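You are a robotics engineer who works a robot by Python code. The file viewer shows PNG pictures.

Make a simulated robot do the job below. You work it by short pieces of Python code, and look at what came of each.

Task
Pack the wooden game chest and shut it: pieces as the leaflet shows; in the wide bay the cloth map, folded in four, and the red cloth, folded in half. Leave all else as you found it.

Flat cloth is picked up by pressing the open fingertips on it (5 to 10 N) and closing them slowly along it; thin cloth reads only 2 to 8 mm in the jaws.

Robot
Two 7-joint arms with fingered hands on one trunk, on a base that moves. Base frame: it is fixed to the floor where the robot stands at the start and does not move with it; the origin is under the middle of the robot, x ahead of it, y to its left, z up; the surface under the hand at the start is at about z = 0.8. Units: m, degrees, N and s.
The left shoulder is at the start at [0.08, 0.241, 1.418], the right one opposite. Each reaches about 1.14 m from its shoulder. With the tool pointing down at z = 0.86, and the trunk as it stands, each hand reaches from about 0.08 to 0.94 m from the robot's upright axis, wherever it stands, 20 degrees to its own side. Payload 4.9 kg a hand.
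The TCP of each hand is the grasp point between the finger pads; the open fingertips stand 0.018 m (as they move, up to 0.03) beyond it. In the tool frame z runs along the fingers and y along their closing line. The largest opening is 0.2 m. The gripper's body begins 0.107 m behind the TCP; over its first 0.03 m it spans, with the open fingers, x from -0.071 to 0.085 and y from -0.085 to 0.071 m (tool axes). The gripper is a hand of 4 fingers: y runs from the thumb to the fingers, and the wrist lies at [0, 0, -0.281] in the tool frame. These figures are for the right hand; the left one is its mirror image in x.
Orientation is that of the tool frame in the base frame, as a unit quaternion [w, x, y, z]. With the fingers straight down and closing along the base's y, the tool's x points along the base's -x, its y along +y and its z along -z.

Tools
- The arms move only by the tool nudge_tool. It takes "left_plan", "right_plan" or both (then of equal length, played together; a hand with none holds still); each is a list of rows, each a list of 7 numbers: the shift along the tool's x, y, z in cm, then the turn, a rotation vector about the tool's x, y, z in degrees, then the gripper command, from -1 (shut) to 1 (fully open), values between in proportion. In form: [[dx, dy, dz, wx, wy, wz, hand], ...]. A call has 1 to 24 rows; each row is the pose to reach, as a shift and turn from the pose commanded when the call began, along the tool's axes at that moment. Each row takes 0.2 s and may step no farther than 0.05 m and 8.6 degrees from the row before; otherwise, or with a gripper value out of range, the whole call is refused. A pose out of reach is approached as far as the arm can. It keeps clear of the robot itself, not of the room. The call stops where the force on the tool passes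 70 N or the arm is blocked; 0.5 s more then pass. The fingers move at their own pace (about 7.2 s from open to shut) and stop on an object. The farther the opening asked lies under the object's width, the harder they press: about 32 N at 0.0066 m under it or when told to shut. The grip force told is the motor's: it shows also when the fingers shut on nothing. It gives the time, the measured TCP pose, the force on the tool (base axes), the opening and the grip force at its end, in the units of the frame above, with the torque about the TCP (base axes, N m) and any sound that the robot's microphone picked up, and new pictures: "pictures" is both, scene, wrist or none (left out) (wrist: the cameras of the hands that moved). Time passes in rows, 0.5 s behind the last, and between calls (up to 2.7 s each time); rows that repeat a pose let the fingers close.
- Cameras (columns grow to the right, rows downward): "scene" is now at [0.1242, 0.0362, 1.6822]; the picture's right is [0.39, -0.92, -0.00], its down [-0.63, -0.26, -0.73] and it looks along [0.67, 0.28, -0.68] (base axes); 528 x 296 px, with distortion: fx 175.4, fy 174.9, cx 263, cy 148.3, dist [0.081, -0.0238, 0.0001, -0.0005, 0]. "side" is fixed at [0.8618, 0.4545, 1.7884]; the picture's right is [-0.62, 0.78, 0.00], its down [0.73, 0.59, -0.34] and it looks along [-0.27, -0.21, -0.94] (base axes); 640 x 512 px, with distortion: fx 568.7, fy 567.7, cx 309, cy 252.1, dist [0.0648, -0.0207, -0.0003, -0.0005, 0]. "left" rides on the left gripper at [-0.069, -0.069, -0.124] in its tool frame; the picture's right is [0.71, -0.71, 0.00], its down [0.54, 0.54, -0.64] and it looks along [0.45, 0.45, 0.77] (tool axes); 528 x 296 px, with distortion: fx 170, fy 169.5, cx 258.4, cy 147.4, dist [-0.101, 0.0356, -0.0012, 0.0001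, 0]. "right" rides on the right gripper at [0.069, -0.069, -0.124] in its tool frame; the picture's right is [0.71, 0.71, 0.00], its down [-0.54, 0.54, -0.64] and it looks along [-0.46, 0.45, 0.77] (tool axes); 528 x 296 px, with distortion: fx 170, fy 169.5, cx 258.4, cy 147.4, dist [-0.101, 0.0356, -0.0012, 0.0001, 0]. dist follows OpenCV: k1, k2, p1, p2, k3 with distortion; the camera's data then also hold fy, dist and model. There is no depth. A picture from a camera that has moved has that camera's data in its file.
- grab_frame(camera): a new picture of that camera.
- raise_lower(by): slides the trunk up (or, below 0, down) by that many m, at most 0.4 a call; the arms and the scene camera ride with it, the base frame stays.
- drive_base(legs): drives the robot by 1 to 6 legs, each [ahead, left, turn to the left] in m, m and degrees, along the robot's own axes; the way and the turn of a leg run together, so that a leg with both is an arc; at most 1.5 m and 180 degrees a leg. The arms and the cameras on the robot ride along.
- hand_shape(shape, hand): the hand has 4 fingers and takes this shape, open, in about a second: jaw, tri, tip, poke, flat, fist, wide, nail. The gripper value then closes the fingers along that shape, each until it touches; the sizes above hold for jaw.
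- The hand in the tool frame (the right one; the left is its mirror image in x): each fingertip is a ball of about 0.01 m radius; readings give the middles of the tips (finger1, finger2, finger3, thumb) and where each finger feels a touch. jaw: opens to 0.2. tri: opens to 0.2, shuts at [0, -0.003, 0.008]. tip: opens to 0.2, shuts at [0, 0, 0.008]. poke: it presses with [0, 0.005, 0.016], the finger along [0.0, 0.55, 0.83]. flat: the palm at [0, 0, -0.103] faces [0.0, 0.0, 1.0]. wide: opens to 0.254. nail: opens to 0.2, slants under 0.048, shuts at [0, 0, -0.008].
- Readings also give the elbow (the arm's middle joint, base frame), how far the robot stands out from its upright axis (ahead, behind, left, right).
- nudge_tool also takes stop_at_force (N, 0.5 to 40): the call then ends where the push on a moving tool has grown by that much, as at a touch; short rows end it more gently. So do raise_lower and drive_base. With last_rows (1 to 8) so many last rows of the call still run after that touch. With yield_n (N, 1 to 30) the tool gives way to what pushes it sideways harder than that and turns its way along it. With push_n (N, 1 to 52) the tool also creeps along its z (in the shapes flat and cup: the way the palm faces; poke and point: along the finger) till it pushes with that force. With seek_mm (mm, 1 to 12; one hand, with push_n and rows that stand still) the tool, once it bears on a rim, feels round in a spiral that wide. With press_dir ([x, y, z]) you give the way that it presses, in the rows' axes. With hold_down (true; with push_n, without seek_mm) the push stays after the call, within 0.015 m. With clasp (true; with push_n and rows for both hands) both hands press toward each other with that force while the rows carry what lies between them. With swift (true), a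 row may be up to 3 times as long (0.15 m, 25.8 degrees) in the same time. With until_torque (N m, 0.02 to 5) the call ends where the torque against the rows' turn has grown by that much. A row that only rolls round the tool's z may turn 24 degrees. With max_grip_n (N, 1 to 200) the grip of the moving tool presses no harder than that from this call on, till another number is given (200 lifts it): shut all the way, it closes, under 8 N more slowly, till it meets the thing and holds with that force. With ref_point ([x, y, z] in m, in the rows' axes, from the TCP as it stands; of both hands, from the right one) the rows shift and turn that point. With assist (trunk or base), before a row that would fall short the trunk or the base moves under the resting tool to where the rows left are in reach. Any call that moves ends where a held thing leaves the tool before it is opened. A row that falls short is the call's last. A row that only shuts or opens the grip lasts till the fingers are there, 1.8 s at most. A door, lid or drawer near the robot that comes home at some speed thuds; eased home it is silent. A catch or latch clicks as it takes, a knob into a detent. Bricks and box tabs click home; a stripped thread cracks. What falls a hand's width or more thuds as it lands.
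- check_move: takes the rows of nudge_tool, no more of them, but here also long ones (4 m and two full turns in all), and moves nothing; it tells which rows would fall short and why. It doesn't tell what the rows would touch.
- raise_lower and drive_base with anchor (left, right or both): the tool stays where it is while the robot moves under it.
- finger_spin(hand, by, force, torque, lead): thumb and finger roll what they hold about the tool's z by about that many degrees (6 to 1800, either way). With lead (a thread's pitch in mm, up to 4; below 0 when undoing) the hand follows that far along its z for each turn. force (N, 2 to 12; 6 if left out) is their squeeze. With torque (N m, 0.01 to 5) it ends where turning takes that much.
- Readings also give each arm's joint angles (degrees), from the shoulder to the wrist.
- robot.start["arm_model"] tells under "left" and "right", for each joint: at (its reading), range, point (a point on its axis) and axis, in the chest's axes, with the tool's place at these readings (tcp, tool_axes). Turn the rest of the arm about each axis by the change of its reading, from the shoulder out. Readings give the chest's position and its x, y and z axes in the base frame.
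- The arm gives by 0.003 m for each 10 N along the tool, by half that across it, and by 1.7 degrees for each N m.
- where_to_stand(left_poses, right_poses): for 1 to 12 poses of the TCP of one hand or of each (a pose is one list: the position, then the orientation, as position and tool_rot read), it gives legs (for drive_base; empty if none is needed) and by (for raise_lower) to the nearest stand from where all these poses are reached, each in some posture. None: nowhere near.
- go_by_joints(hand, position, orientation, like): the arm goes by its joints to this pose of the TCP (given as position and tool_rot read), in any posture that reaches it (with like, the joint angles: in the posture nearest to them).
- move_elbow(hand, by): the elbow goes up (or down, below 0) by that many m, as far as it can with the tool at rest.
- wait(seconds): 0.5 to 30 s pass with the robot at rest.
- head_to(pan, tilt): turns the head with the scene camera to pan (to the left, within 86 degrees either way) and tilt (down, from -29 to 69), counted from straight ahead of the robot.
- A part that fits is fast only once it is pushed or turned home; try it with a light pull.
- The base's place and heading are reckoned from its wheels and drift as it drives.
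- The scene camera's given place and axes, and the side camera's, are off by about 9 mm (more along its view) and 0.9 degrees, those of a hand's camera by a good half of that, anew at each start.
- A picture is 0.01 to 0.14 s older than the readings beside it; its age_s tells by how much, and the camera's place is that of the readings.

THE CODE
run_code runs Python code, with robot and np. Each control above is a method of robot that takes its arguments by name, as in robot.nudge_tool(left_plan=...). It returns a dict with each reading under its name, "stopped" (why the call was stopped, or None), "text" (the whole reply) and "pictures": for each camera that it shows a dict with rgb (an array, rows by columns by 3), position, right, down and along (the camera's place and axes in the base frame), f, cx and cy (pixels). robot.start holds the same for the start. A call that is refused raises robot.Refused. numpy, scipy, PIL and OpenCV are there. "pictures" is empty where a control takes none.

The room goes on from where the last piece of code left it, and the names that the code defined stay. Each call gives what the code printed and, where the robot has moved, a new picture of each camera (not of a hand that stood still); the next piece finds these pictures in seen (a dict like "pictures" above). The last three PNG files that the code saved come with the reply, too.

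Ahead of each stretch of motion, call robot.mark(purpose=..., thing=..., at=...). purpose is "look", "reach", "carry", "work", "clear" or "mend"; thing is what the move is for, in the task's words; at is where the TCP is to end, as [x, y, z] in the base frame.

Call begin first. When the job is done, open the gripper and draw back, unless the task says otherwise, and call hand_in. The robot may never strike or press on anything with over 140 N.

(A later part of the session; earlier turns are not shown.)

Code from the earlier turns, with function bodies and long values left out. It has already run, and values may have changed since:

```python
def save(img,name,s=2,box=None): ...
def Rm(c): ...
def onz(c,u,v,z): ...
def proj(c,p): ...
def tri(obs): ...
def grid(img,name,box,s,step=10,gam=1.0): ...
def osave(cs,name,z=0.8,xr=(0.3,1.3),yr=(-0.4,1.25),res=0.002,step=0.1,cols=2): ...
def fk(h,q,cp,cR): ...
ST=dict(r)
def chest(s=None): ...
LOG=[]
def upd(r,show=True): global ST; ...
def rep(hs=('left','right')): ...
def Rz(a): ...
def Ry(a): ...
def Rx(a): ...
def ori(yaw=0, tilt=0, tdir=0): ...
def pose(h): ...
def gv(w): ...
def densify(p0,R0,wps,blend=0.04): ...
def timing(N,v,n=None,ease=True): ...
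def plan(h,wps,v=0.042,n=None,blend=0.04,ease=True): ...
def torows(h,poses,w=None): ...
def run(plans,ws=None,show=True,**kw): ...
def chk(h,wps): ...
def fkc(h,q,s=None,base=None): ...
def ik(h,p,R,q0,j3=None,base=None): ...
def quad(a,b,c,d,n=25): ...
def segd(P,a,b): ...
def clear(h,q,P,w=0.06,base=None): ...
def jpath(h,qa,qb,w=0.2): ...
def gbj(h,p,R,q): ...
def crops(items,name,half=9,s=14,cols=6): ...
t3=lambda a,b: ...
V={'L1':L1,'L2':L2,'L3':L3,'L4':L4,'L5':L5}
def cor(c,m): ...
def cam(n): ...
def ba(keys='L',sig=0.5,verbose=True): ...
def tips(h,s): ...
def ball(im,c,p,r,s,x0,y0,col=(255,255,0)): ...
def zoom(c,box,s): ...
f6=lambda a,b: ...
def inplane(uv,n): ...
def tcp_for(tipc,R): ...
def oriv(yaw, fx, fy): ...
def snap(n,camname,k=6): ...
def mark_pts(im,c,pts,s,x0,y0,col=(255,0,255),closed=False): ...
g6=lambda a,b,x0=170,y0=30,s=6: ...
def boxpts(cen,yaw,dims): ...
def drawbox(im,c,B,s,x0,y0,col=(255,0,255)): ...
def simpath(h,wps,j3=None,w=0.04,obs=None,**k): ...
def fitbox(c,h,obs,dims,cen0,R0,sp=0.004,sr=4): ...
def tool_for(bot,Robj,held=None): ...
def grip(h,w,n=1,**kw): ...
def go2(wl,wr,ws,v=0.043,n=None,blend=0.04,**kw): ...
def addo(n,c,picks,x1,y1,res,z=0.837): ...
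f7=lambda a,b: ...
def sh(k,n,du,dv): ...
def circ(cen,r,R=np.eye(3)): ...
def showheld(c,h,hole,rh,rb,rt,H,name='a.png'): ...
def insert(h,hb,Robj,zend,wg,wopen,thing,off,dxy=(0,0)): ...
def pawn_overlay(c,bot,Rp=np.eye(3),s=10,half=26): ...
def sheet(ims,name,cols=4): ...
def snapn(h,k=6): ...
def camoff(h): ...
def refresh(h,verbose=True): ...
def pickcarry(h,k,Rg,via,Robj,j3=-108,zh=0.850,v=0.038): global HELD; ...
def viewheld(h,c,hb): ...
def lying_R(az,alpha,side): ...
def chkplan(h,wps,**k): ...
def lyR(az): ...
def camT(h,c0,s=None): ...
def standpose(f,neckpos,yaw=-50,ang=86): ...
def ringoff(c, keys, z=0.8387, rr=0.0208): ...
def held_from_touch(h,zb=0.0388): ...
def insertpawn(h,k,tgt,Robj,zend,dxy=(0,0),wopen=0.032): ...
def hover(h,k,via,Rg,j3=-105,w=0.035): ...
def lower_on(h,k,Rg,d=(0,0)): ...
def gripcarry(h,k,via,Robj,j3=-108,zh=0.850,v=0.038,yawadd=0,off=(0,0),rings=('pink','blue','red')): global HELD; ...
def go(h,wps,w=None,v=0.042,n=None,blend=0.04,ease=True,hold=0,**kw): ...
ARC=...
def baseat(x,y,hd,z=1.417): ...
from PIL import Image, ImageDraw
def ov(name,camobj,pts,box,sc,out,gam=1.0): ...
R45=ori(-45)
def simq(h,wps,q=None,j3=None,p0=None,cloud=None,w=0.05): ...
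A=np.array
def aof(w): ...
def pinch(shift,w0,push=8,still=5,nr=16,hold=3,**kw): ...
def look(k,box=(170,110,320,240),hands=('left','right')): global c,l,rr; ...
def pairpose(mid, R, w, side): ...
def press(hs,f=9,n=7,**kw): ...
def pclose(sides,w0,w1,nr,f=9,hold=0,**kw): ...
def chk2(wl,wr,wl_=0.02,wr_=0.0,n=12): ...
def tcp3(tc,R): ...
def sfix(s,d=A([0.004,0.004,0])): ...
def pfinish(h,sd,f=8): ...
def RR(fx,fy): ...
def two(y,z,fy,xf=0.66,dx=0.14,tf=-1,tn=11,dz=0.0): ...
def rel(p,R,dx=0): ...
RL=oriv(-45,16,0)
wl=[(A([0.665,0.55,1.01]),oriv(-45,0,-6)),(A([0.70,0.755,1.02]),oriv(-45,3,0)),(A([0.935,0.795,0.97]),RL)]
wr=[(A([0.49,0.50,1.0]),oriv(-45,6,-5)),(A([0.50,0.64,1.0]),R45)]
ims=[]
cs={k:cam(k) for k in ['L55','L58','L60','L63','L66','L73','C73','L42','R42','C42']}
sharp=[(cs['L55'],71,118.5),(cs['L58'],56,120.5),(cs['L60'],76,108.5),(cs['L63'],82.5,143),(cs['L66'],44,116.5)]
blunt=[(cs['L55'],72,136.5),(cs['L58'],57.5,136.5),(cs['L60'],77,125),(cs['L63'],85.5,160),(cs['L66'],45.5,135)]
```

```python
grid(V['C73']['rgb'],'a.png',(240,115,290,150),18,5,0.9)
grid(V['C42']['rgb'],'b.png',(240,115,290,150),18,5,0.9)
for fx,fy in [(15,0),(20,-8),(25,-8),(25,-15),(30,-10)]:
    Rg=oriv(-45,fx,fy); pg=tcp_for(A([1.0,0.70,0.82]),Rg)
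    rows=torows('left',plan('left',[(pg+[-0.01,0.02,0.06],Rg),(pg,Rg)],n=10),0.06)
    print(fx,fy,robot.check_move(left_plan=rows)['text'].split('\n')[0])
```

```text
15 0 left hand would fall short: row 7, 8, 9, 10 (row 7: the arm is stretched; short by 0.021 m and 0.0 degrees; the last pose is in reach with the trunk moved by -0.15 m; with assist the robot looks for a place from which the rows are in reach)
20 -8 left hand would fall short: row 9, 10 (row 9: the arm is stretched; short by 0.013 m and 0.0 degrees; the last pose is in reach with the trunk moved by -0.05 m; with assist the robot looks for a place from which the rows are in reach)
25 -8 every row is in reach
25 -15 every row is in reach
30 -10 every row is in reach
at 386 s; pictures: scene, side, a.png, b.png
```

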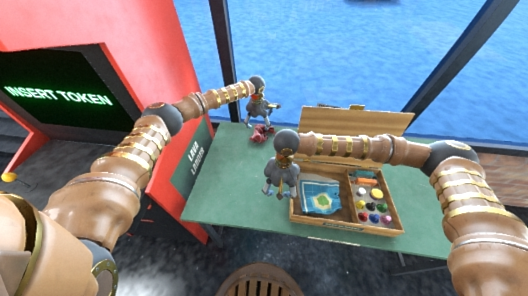

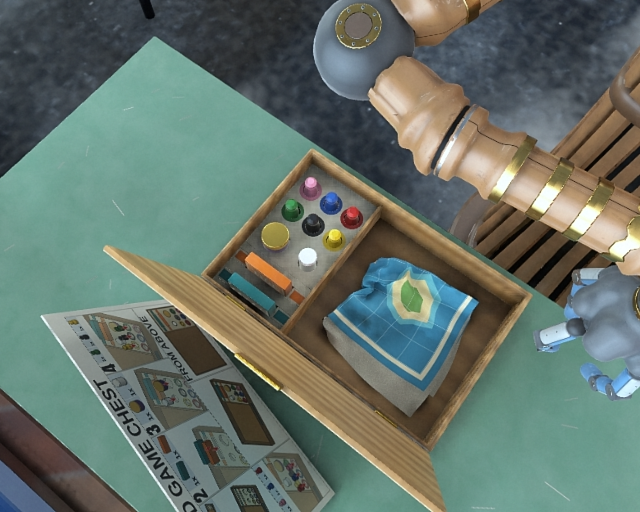

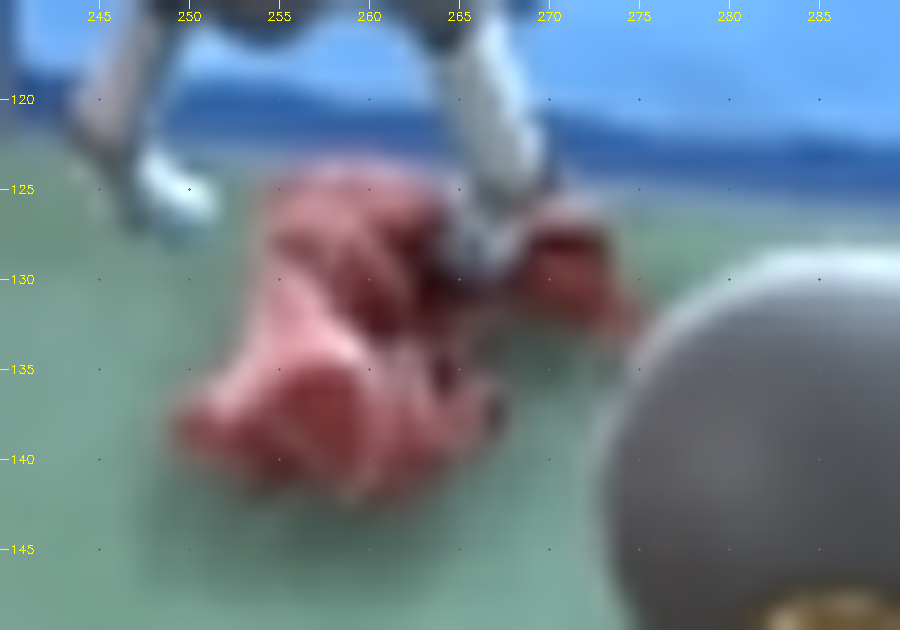

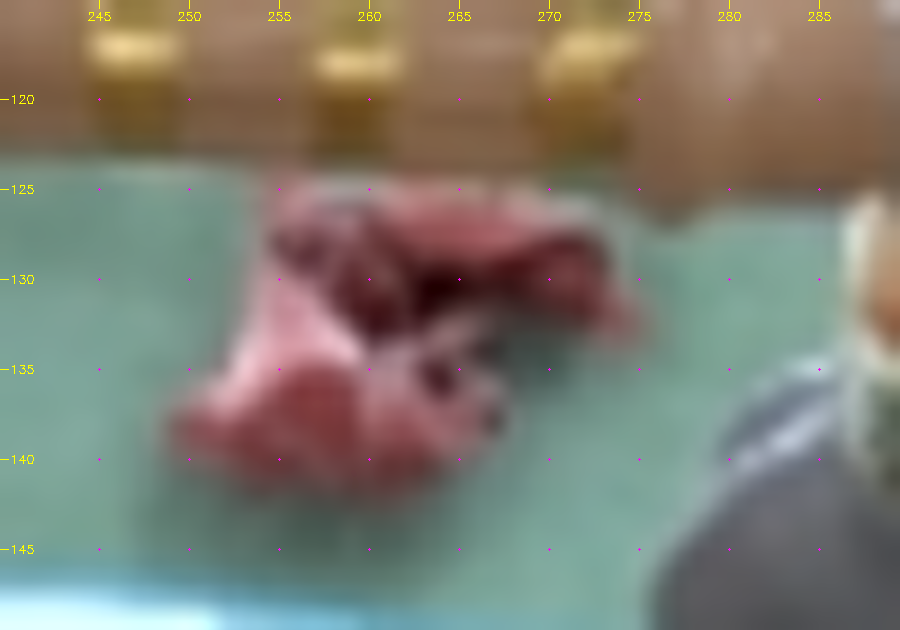

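```python
robot.mark(purpose='reach',thing='red cloth',at=[1.0,0.697,0.825])
Rg=oriv(-45,25,-6)
r=go('left',[(tcp_for(A([0.985,0.70,0.885]),Rg),Rg)],w=0.06,n=8)
l=snap('L74','left',10)
grid(V['L74']['rgb'],'a.png',(190,40,340,200),6,10,0.8)
print(tips('left',ST))
```

```text
t 388.1 stopped: None base [0.0229, 0.6584, -0.2] chest [0.0302, 0.6534, 1.4171]
left [0.9821, 0.7005, 0.8925] [0.22, 0.381, 0.897, 0.038] F [-0.8, -1.1, 0.7] w 0.0605 g 0.0 q [12.7, 68.1, -87.6, 49.0, 58.5, -54.4, 87.5] elb [0.518, 0.9439, 1.252]
[[1.01001843 0.67162367 0.90005903]
 [1.01200218 0.72740669 0.89393861]
 [0.96078741 0.72768331 0.87090969]
 [0.95961223 0.6718331  0.87664063]]
at 388 s; pictures: scene, left, side, a.png
```

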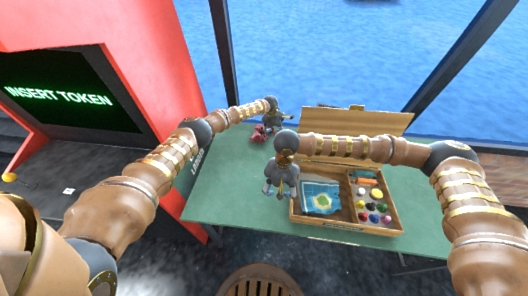

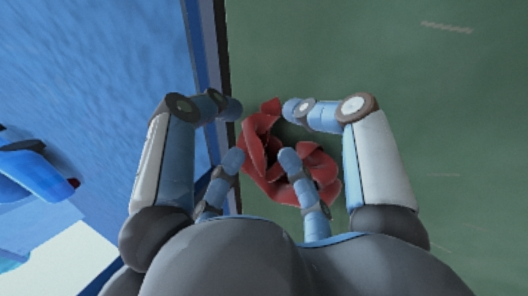

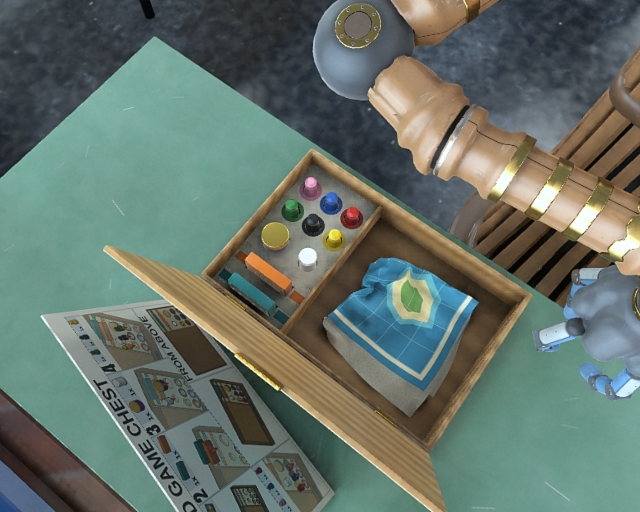

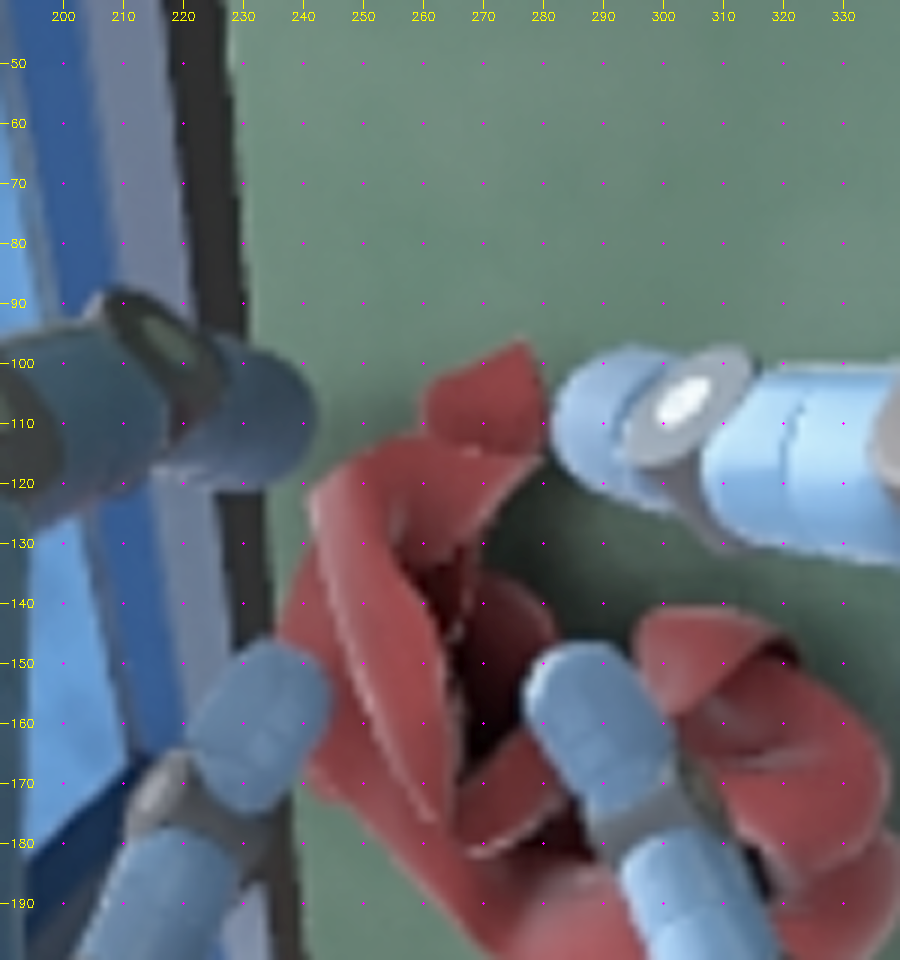

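```python
a=cam('L73'); b=cam('L74')
for nm,ob in [('tip',[(a,250.3,6.5),(b,276.5,96.5)]),('side',[(a,255.5,23),(b,280,115.5)]),('side2',[(a,235,22),(b,260,111)]),('roll',[(a,218,41),(b,241,122)]),('e2',[(a,243,45),(b,268.5,129)])]:
    p,e=tri(ob); print(nm,p.round(4),np.round(e,1).tolist())
```

```text
tip [0.9999 0.6861 0.8034] [[-0.1, 0.0], [0.1, 0.0]]
side [0.9877 0.7057 0.819 ] [[-0.3, 0.0], [0.3, 0.0]]
side2 [1.0179 0.7049 0.8188] [[0.4, 0.0], [-0.4, -0.1]]
roll [1.0518 0.7312 0.8136] [[0.1, 0.0], [-0.0, -0.0]]
e2 [1.0097 0.7365 0.8074] [[1.1, 0.0], [-1.2, -0.1]]
at 388 s; pictures: none, as the robot has not moved
```

```python
c0=A([1.001,0.704,0.8275])
r=go('left',[(tcp_for(c0+[-0.003,0,0.02],Rg),Rg),(tcp_for(c0,Rg),Rg)],w=0.06,n=6)
print(tips('left',ST))
p,R=pose('left'); wsq=[0.06]*2+list(np.linspace(0.06,0,11)[1:])+[0]*3
ps=[(p+A([0,0,-0.5*(aof(0.06)-aof(w))]),R,0) for w in wsq]
r=run({'left':ps},{'left':wsq},push_n=5)
print(tips('left',ST))
robot.mark(purpose='carry',thing='red cloth',at=[0.68,0.85,1.25])
p,R=pose('left')
r=go('left',[(p+[-0.012,0.012,0.06],R)],w=0,n=6)
look(75,(200,90,320,170),hands=('left',))
```

```text
t 390.4 stopped: None base [0.0229, 0.6584, -0.2] chest [0.0302, 0.6535, 1.4171]
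left [0.9971, 0.7061, 0.8345] [0.219, 0.385, 0.896, 0.037] F [0.5, -3.4, 0.0] w 0.0605 g 0.0 q [4.6, 64.9, -83.3, 31.1, 62.3, -47.2, 76.2] elb [0.512, 0.885, 1.232]
[[1.02479589 0.67698677 0.84196843]
 [1.02722794 0.73275637 0.83588751]
 [0.97596173 0.73347685 0.81298299]
 [0.97433673 0.67763368 0.81867242]]
t 395.4 stopped: None base [0.0229, 0.6584, -0.2] chest [0.0293, 0.653, 1.4172]
left [0.9999, 0.7048, 0.8247] [0.22, 0.386, 0.895, 0.036] F [-0.9, -1.8, 5.4] w 0.0 g 24.8 q [1.2, 64.6, -81.1, 24.6, 64.4, -45.2, 71.9] elb [0.511, 0.861, 1.231]
[[1.01059609 0.69840607 0.81679928]
 [1.01437069 0.71201681 0.81608509]
 [1.00178885 0.70927333 0.8127354 ]
 [0.99895383 0.6969522  0.81329444]]
t 397.8 stopped: None base [0.0229, 0.6584, -0.2] chest [0.0303, 0.6533, 1.4171]
left [0.9869, 0.7174, 0.883] [0.219, 0.385, 0.896, 0.036] F [-1.5, -3.2, 0.9] w 0.0 g 3.3 q [13.1, 66.1, -83.9, 47.1, 56.9, -54.4, 83.3] elb [0.513, 0.946, 1.24]
at 398 s; pictures: scene, left, side, a.png, b.png
```

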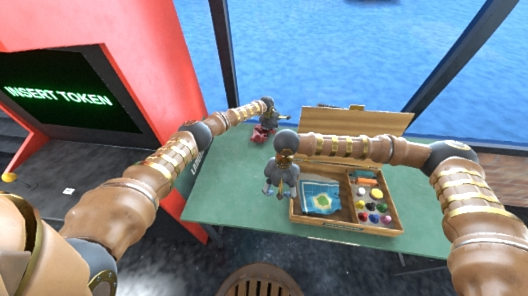

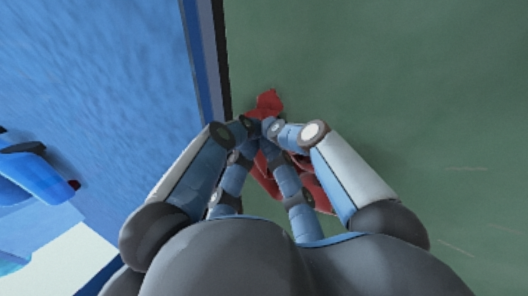

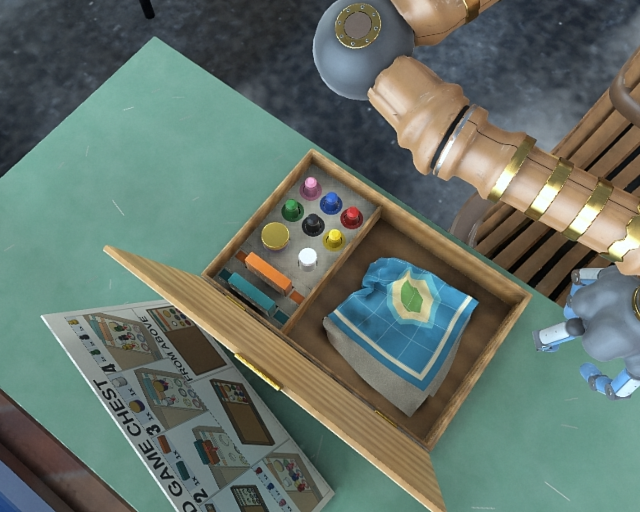

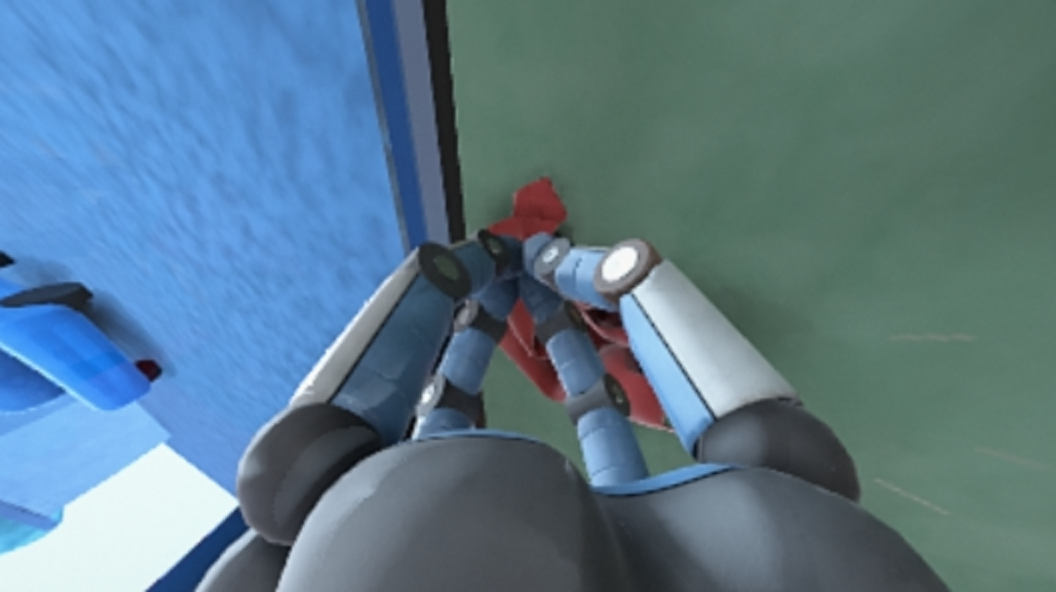

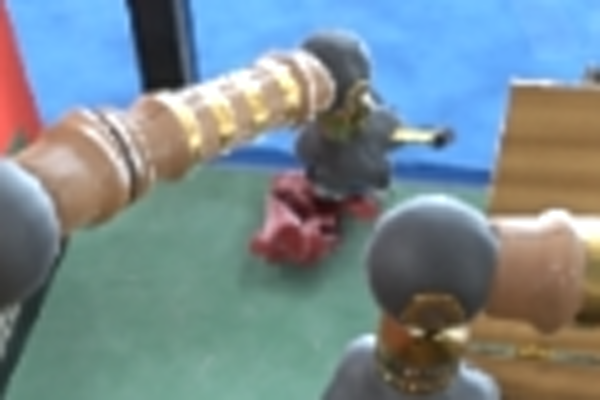

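```python
snap('L75','left',10); snap('C75','scene',10)
grid(V['L75']['rgb'],'a.png',(220,70,330,220),6,10,0.8)
grid(V['C75']['rgb'],'b.png',(240,115,290,150),18,5,0.9)
b=cam('L75')
print([onz(b,u,v,0.803).round(3) for u,v in [(273,88),(258,97),(283,107),(256,108)]])
print(LOG[-2])
```

```text
[array([1.007, 0.69 , 0.803]), array([1.028, 0.704, 0.803]), array([0.992, 0.713, 0.803]), array([1.031, 0.721, 0.803])]
clock: 395.4
left_position: [0.9999, 0.7048, 0.8247]
left_tool_rot: [0.22, 0.386, 0.895, 0.036]
left_contact_force: [-0.9, -1.8, 5.4]
left_mean force: [-1.14, -1.86, 5.62]
left_moment: [0.24, 0.01, -0.09]
left_width: 0.0
left_grip_force: 24.8
left_shape: jaw
left_fingertips: [[-0.0081, 0.0009, 0.0123], [-0.0005, 0.0128, 0.0131], [0.0064, 0.0016, 0.0111], [-0.0008, -0.0088, 0.0107]]
left_joint angles: [1.2, 64.6, -81.1, 24.6, 64.4, -45.2, 71.9]
left_elbow: [0.511, 0.861, 1.231]
right_position: [0.5004, 0.6393, 0.9987]
right_tool_rot: [0.0, 0.384, 0.924, -0.002]
right_contact_force: [0.2, -1.0, 0.8]
right_mean force: [0.23, -0.95, 0.75]
right_moment: [0.07, 0.2, 0.01]
right_width: 0.0607
right_grip_force: 0.1
right_shape: jaw
right_fingertips: [[0.0405, 0.0003, 0.008], [-0.0002, 0.0395, 0.0073], [-0.0407, 0.0001, 0.0075], [-0.0001, -0.0399, 0.0083]]
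right_joint angles: [31.0, 73.7, -99.8, 124.5, 71.0, -91.7, 49.6]
right_elbow: [0.488, 0.226, 1.285]
left joints allow a turn about the tool's z of: [240.0, -100.0]
trunk travel left (down, up): [-0.434, 0.406]
robot x, y, heading: [0.0229, 0.6584, -0.2]
stands out: [1.01, 0.3, 0.32, 0.49]
chest position: [0.0293, 0.653, 1.4172]
chest axes: [[1.0, -0.0029, -0.0048], [0.0029, 1.0, 0.0005], [0.0048, -0.0005, 1.0]]
head pan, tilt: [8.1, 50.0]
at 398 s; pictures: a.png, b.png
```

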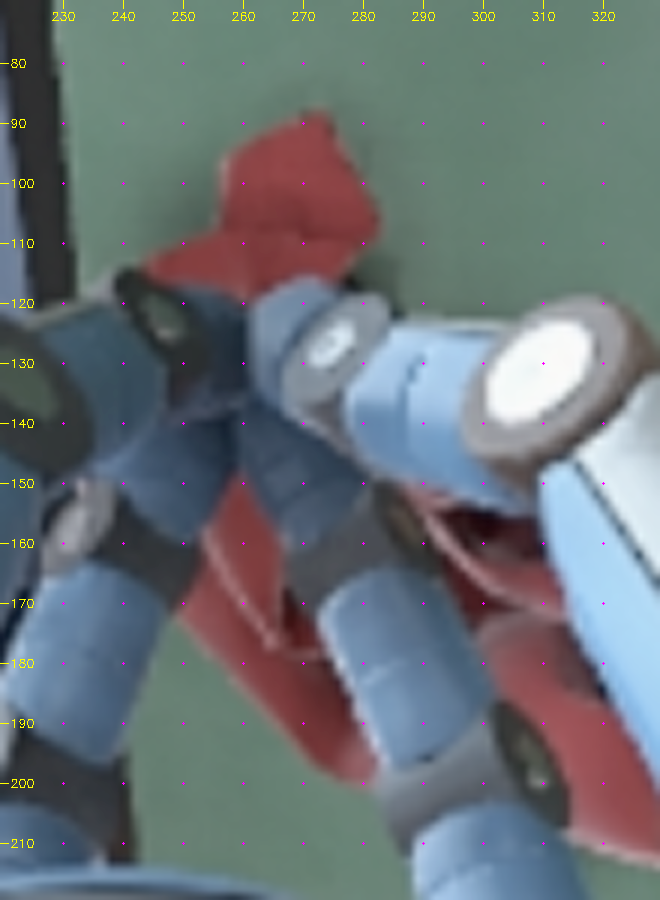

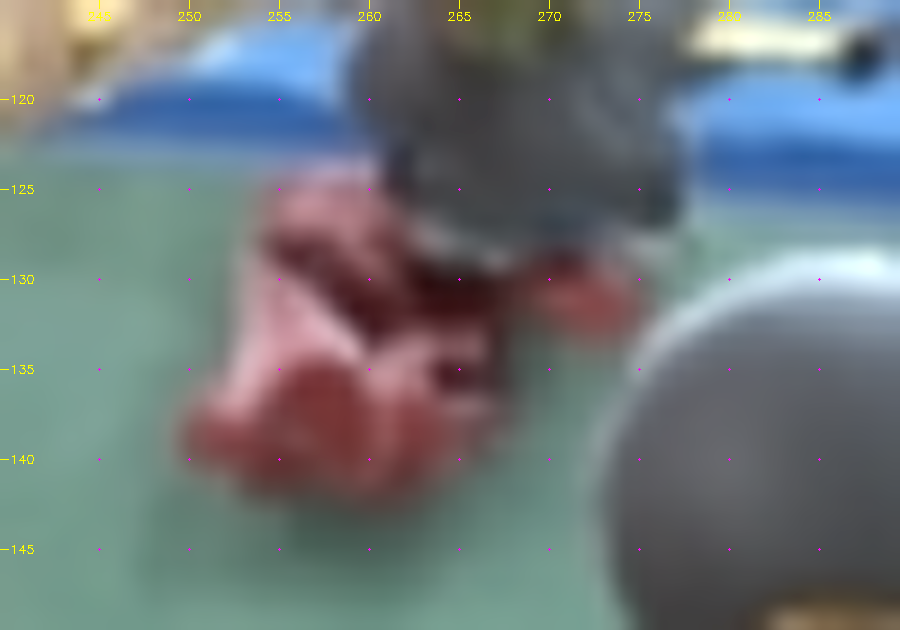

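```python
for fx,fy in [(0,0),(5,0),(9,0)]:
    Rg=oriv(-45,fx,fy); pg=tcp_for(A([0.902,0.835,0.813]),Rg)
    rows=torows('left',plan('left',[(pg+[0.0,0.0,0.1],Rg),(pg,Rg)],n=12),0.06)
    print(fx,fy,robot.check_move(left_plan=rows)['text'].split('\n')[0])
Rg=oriv(-45,6,0)
robot.mark(purpose='mend',thing='red cloth',at=[0.90,0.835,0.822])
r=go('left',[(tcp_for(A([0.95,0.76,0.915]),oriv(-45,17,-3)),oriv(-45,17,-3)),(tcp_for(A([0.895,0.835,0.895]),Rg),Rg)],w=0.075,n=11)
l=snap('L76','left',10)
grid(V['L76']['rgb'],'a.png',(130,10,330,180),6,10,0.8)
```

```text
0 0 every row is in reach
5 0 every row is in reach
9 0 every row is in reach
t 400.6 stopped: None base [0.0229, 0.6584, -0.2] chest [0.0301, 0.6542, 1.4169]
left [0.8941, 0.836, 0.9022] [0.05, 0.384, 0.922, 0.017] F [-0.4, -3.9, -0.2] w 0.0745 g 0.1 q [25.1, 68.6, -86.1, 58.3, 66.4, -76.7, 79.4] elb [0.499, 1.033, 1.257]
at 401 s; pictures: scene, left, side, a.png
```

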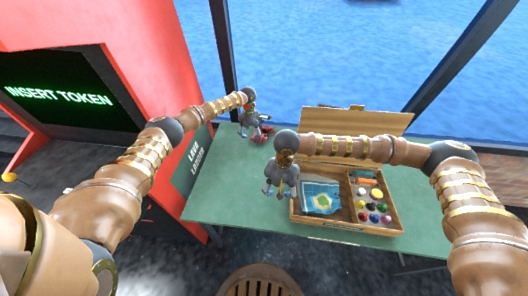

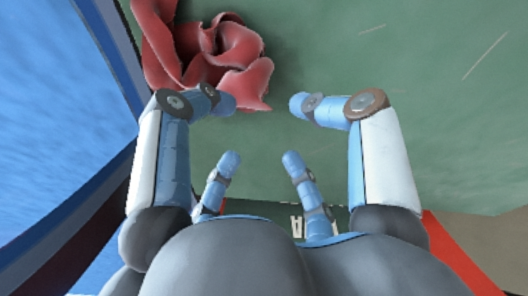

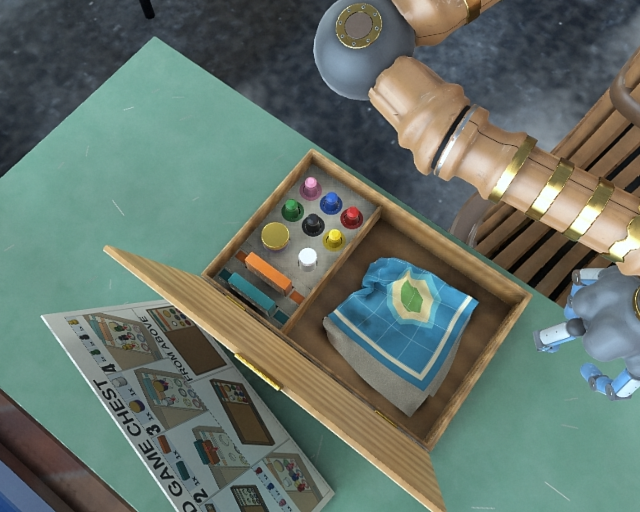

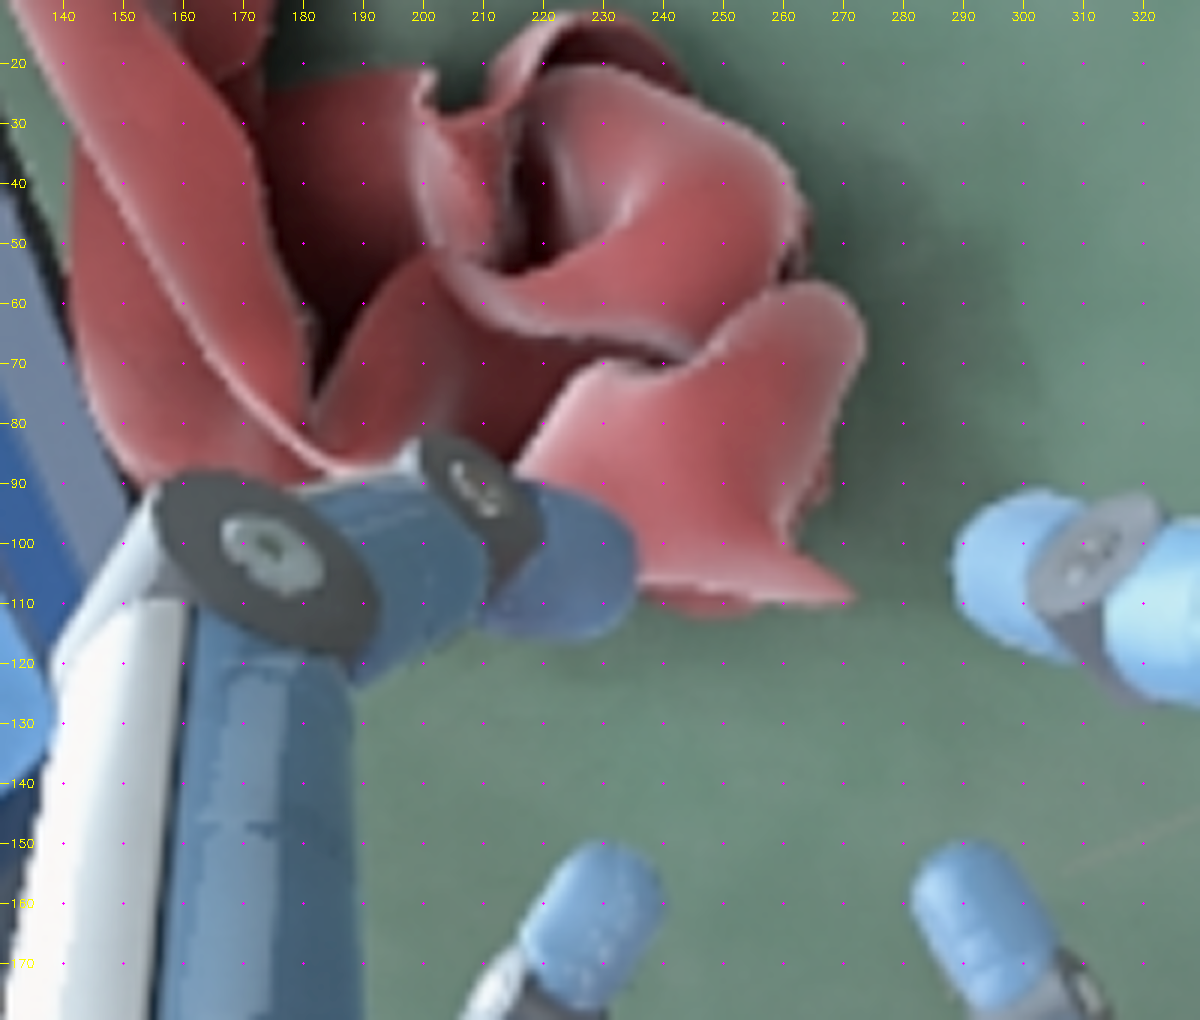

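```python
a=cam('L73'); b=cam('L76')
for nm,ob in [('tip',[(a,312,121),(b,272.3,109)]),('notch',[(a,305,110),(b,260.5,99.5)]),('crest',[(a,285,87),(b,230,69.5)]),('dip',[(a,295,90.5),(b,244.5,71)]),('under',[(a,290,121.5),(b,248,112)]),('top',[(a,293,49),(b,226,11)])]:
    p,e=tri(ob); print(nm,p.round(4),np.round(e,1).tolist())
```

```text
tip [0.8865 0.8187 0.8732] [[0.3, -0.4], [-0.4, 0.6]]
notch [0.8995 0.8153 0.8532] [[-0.6, 1.0], [0.6, -1.4]]
crest [0.9349 0.7873 0.8407] [[-0.5, 0.7], [0.5, -1.0]]
dip [0.9185 0.7883 0.8452] [[-0.1, 0.1], [0.1, -0.1]]
under [0.9191 0.846  0.8341] [[0.7, -1.1], [-0.7, 1.6]]
top [0.9294 0.7333 0.8538] [[-1.7, 1.6], [2.0, -2.7]]
at 401 s; pictures: none, as the robot has not moved
```

```python
p,e=tri([(a,312,121),(b,272.3,109),(cs['L55'],44.5,140),(cs['L58'],23.5,141),(cs['L60'],48,127.5),(cs['L63'],56,174)]); print(p.round(4),np.round(e,1).tolist())
for k in ['L55','L58','L60','L63','C73','C75']:
    print(k,np.round(np.ravel(proj(cam(k),A([0.8865,0.8187,0.8732]))),1))
c=snap('C76','scene',12); grid(V['C76']['rgb'],'b.png',(230,110,285,150),16,5,0.9)
print(np.round(np.ravel(proj(c,A([0.8865,0.8187,0.8732]))),1))
```

```text
[0.8849 0.8332 0.8518] [[-0.2, 1.1], [1.0, 3.6], [-0.2, -0.3], [-1.8, 0.5], [-0.3, -0.2], [-0.6, -4.6]]
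L55 [  4.7 140.6]
L58 [-28.1 142.6]
L60 [  9.7 125.9]
L63 [ 17.4 175.1]
C73 [253.9 136.4]
C75 [253.8 136.5]
[253.9 136.4]
at 401 s; pictures: b.png
```

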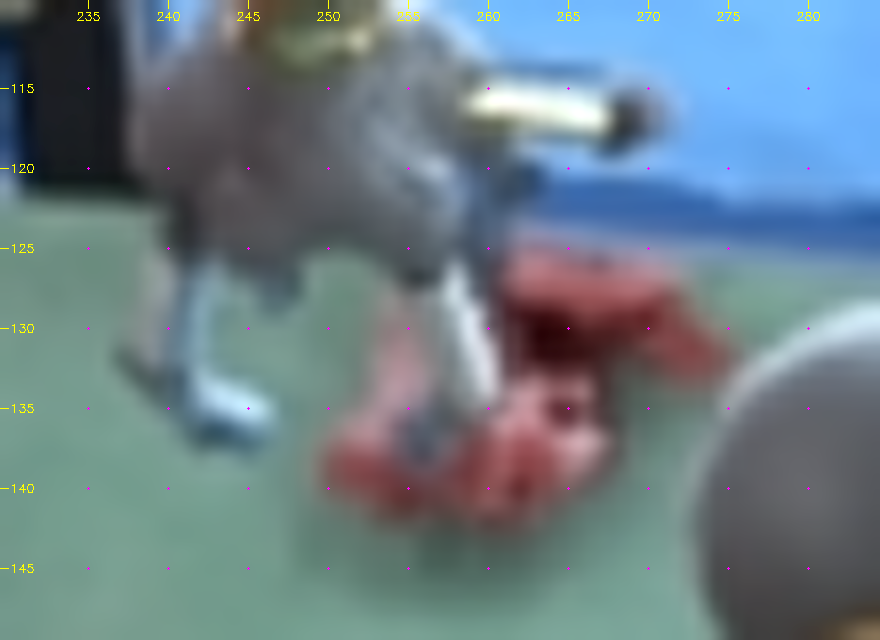

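```python
robot.mark(purpose='reach',thing='red cloth',at=[0.90,0.826,0.84])
Rg=oriv(-45,2,0)
pg=tcp_for(A([0.901,0.826,0.832]),Rg)
r=go('left',[(pg+[-0.003,0.002,0.03],Rg),(pg,Rg)],w=0.068,n=6)
l=snap('L77','left',3)
p,R=pose('left'); wsq=list(np.linspace(0.068,0,10)[1:])+[0]*2
r=run({'left':[(p,R,0)]*len(wsq)},{'left':wsq})
l=snap('L78','left',3)
print(ST['left_fingertips'])
save(np.vstack([V['L77']['rgb'],V['L78']['rgb']]),'a.png',2)
```

```text
t 402.2 stopped: None base [0.0229, 0.6584, -0.2] chest [0.0302, 0.6537, 1.4169]
left [0.9006, 0.8253, 0.8402] [0.015, 0.382, 0.924, 0.007] F [0.2, -1.8, 1.4] w 0.0676 g 0.0 q [15.2, 66.1, -83.2, 39.5, 68.3, -73.9, 71.0] elb [0.511, 0.961, 1.24]
t 405.9 stopped: None base [0.0229, 0.6584, -0.2] chest [0.0302, 0.6537, 1.4169]
left [0.9007, 0.8257, 0.8398] [0.016, 0.382, 0.924, 0.008] F [-0.1, -1.5, 1.5] w 0.0262 g 25.2 q [15.2, 66.1, -83.2, 39.5, 68.3, -73.9, 71.0] elb [0.511, 0.961, 1.24]
[[-0.011, 0.0016, 0.0023], [0.0009, 0.009, -0.0002], [0.0075, -0.0029, -0.0008], [-0.0004, -0.0141, 0.0028]]
at 406 s; pictures: scene, left, side, a.png
```

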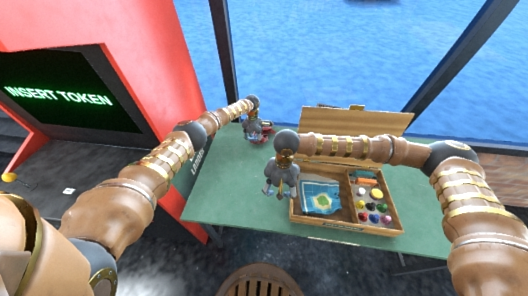

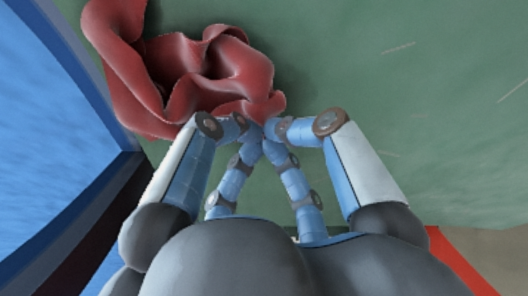

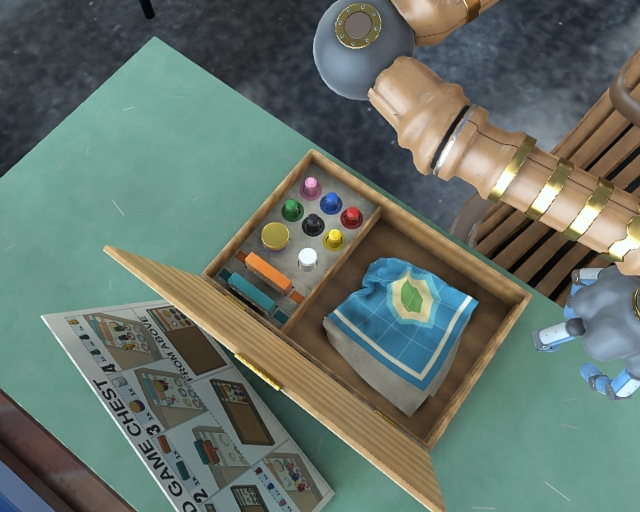

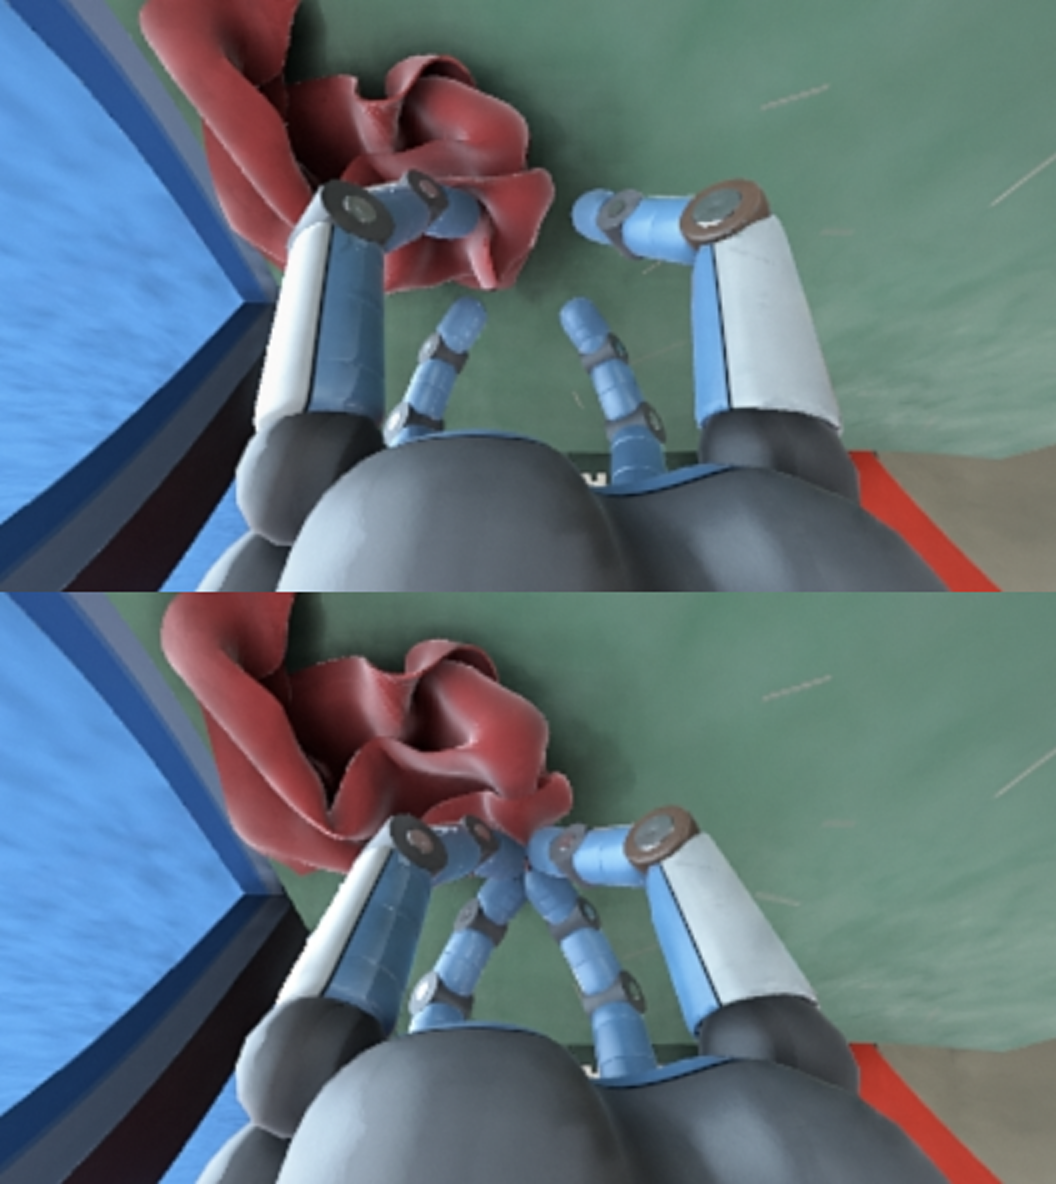

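```python
robot.mark(purpose='carry',thing='red cloth',at=[0.66,0.85,1.24])
wl=[(A([0.88,0.826,1.0]),oriv(-45,6,0)),(A([0.78,0.84,1.17]),oriv(-45,8,0)),(A([0.66,0.85,1.24]),oriv(-45,10,0))]
simq('left',wl,cloud=ARC,w=0.02)
r=go('left',wl,w=0,n=18,blend=0.06)
look(79,(170,50,330,230))
```

```text
[0.88  0.826 1.   ] q [ 29.  73. -83.  69.  68. -86.  85.] elb [0.5  1.06 1.29] wr [0.84 0.83 1.28] e 0.0 {}
[0.78 0.84 1.17] q [  40.   80.  -76.   97.   75. -100.   98.] elb [0.47 1.15 1.35] wr [0.73 0.85 1.45] e 0.0 {'fore': 0.061}
[0.66 0.85 1.24] q [  48.   82.  -70.  118.   82. -107.  111.] elb [0.43 1.2  1.37] wr [0.6  0.86 1.52] e 0.0 {}
t 410.7 stopped: None base [0.0229, 0.6584, -0.2] chest [0.0292, 0.6547, 1.4166]
left [0.6609, 0.8483, 1.2405] [0.077, 0.381, 0.921, 0.034] F [-0.1, -1.7, 0.8] w 0.0225 g 25.6 q [49.8, 91.6, -77.0, 117.7, 88.1, -97.4, 112.5] elb [0.423, 1.209, 1.438]
at 412 s; pictures: scene, left, side, a.png, b.png
```

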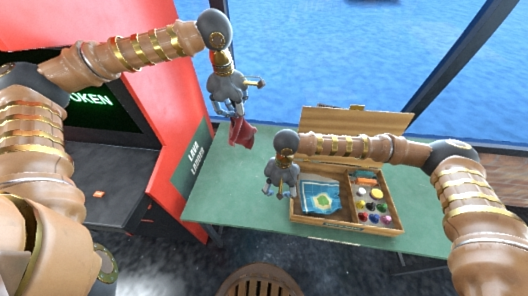

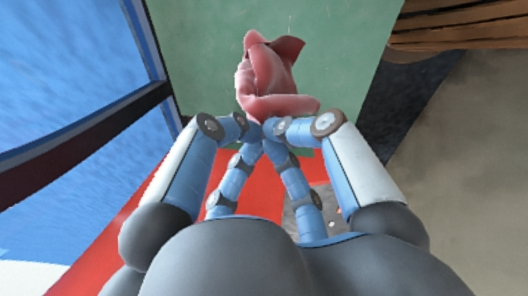

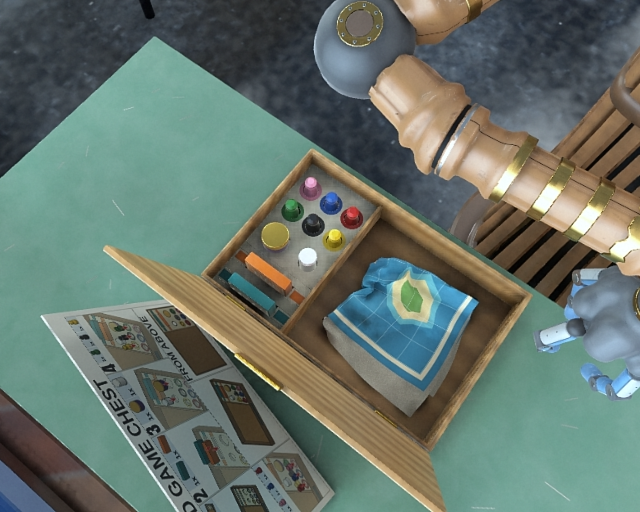

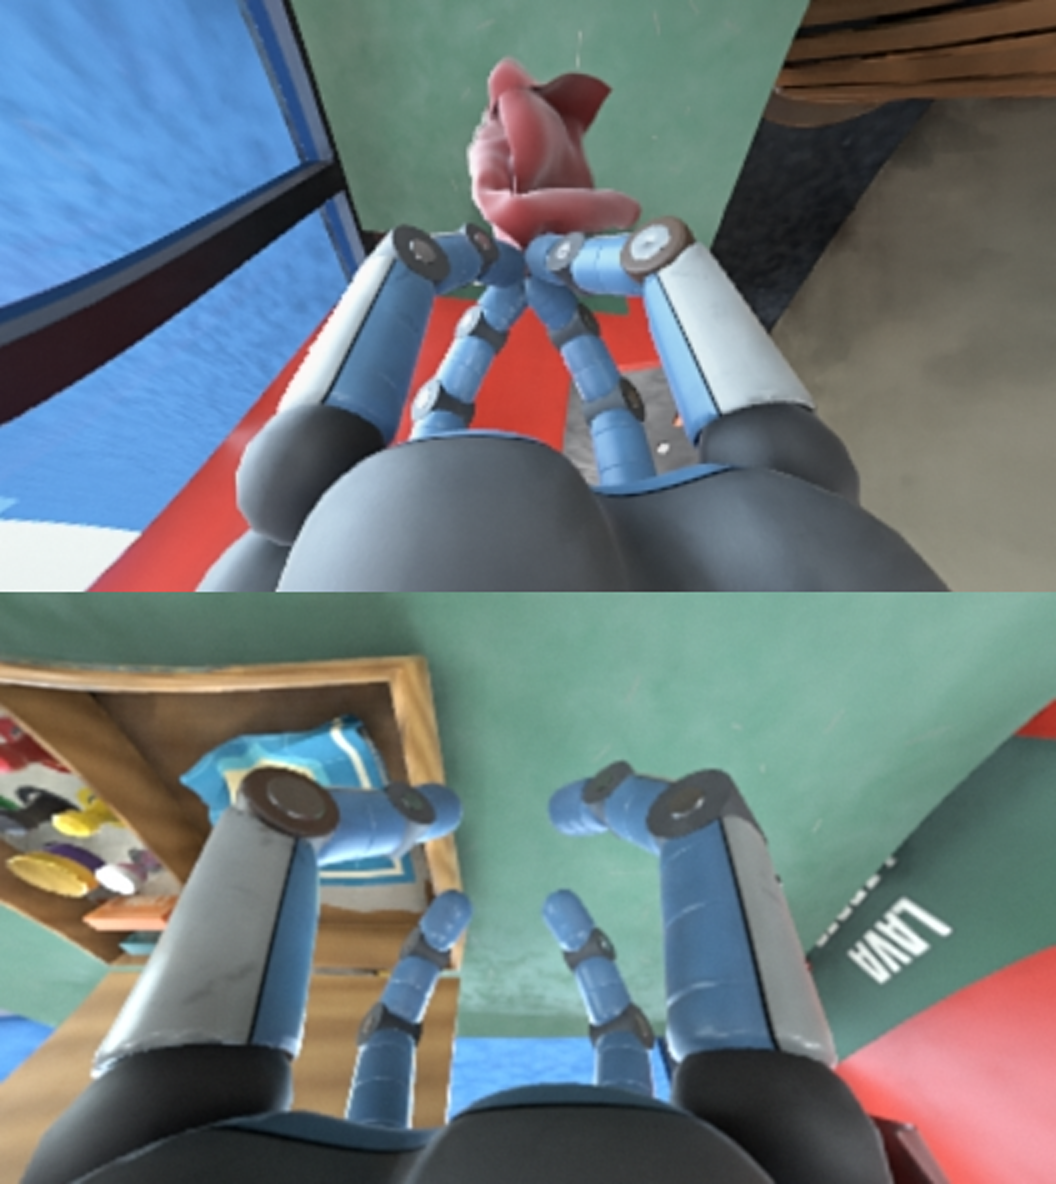

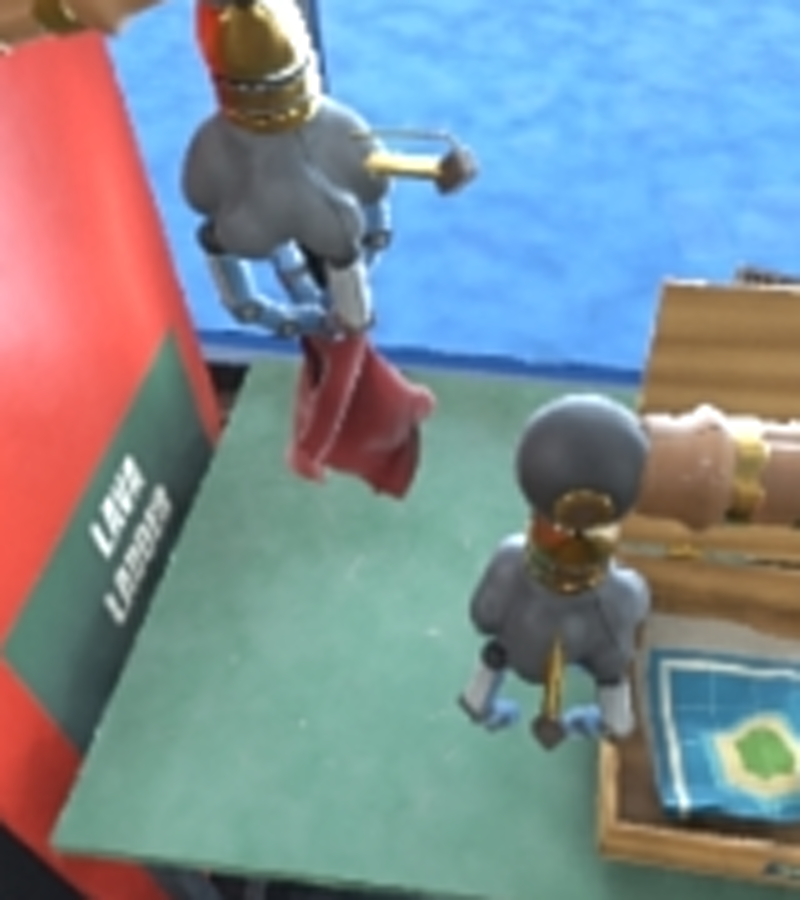

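```python
snap('L79','left',16); snap('C79','scene',16)
grid(V['L79']['rgb'],'a.png',(220,15,335,135),8,10,0.9)
grid(V['C79']['rgb'],'b.png',(218,108,266,156),18,5,0.9)
```

```text
at 413 s; pictures: a.png, b.png
```

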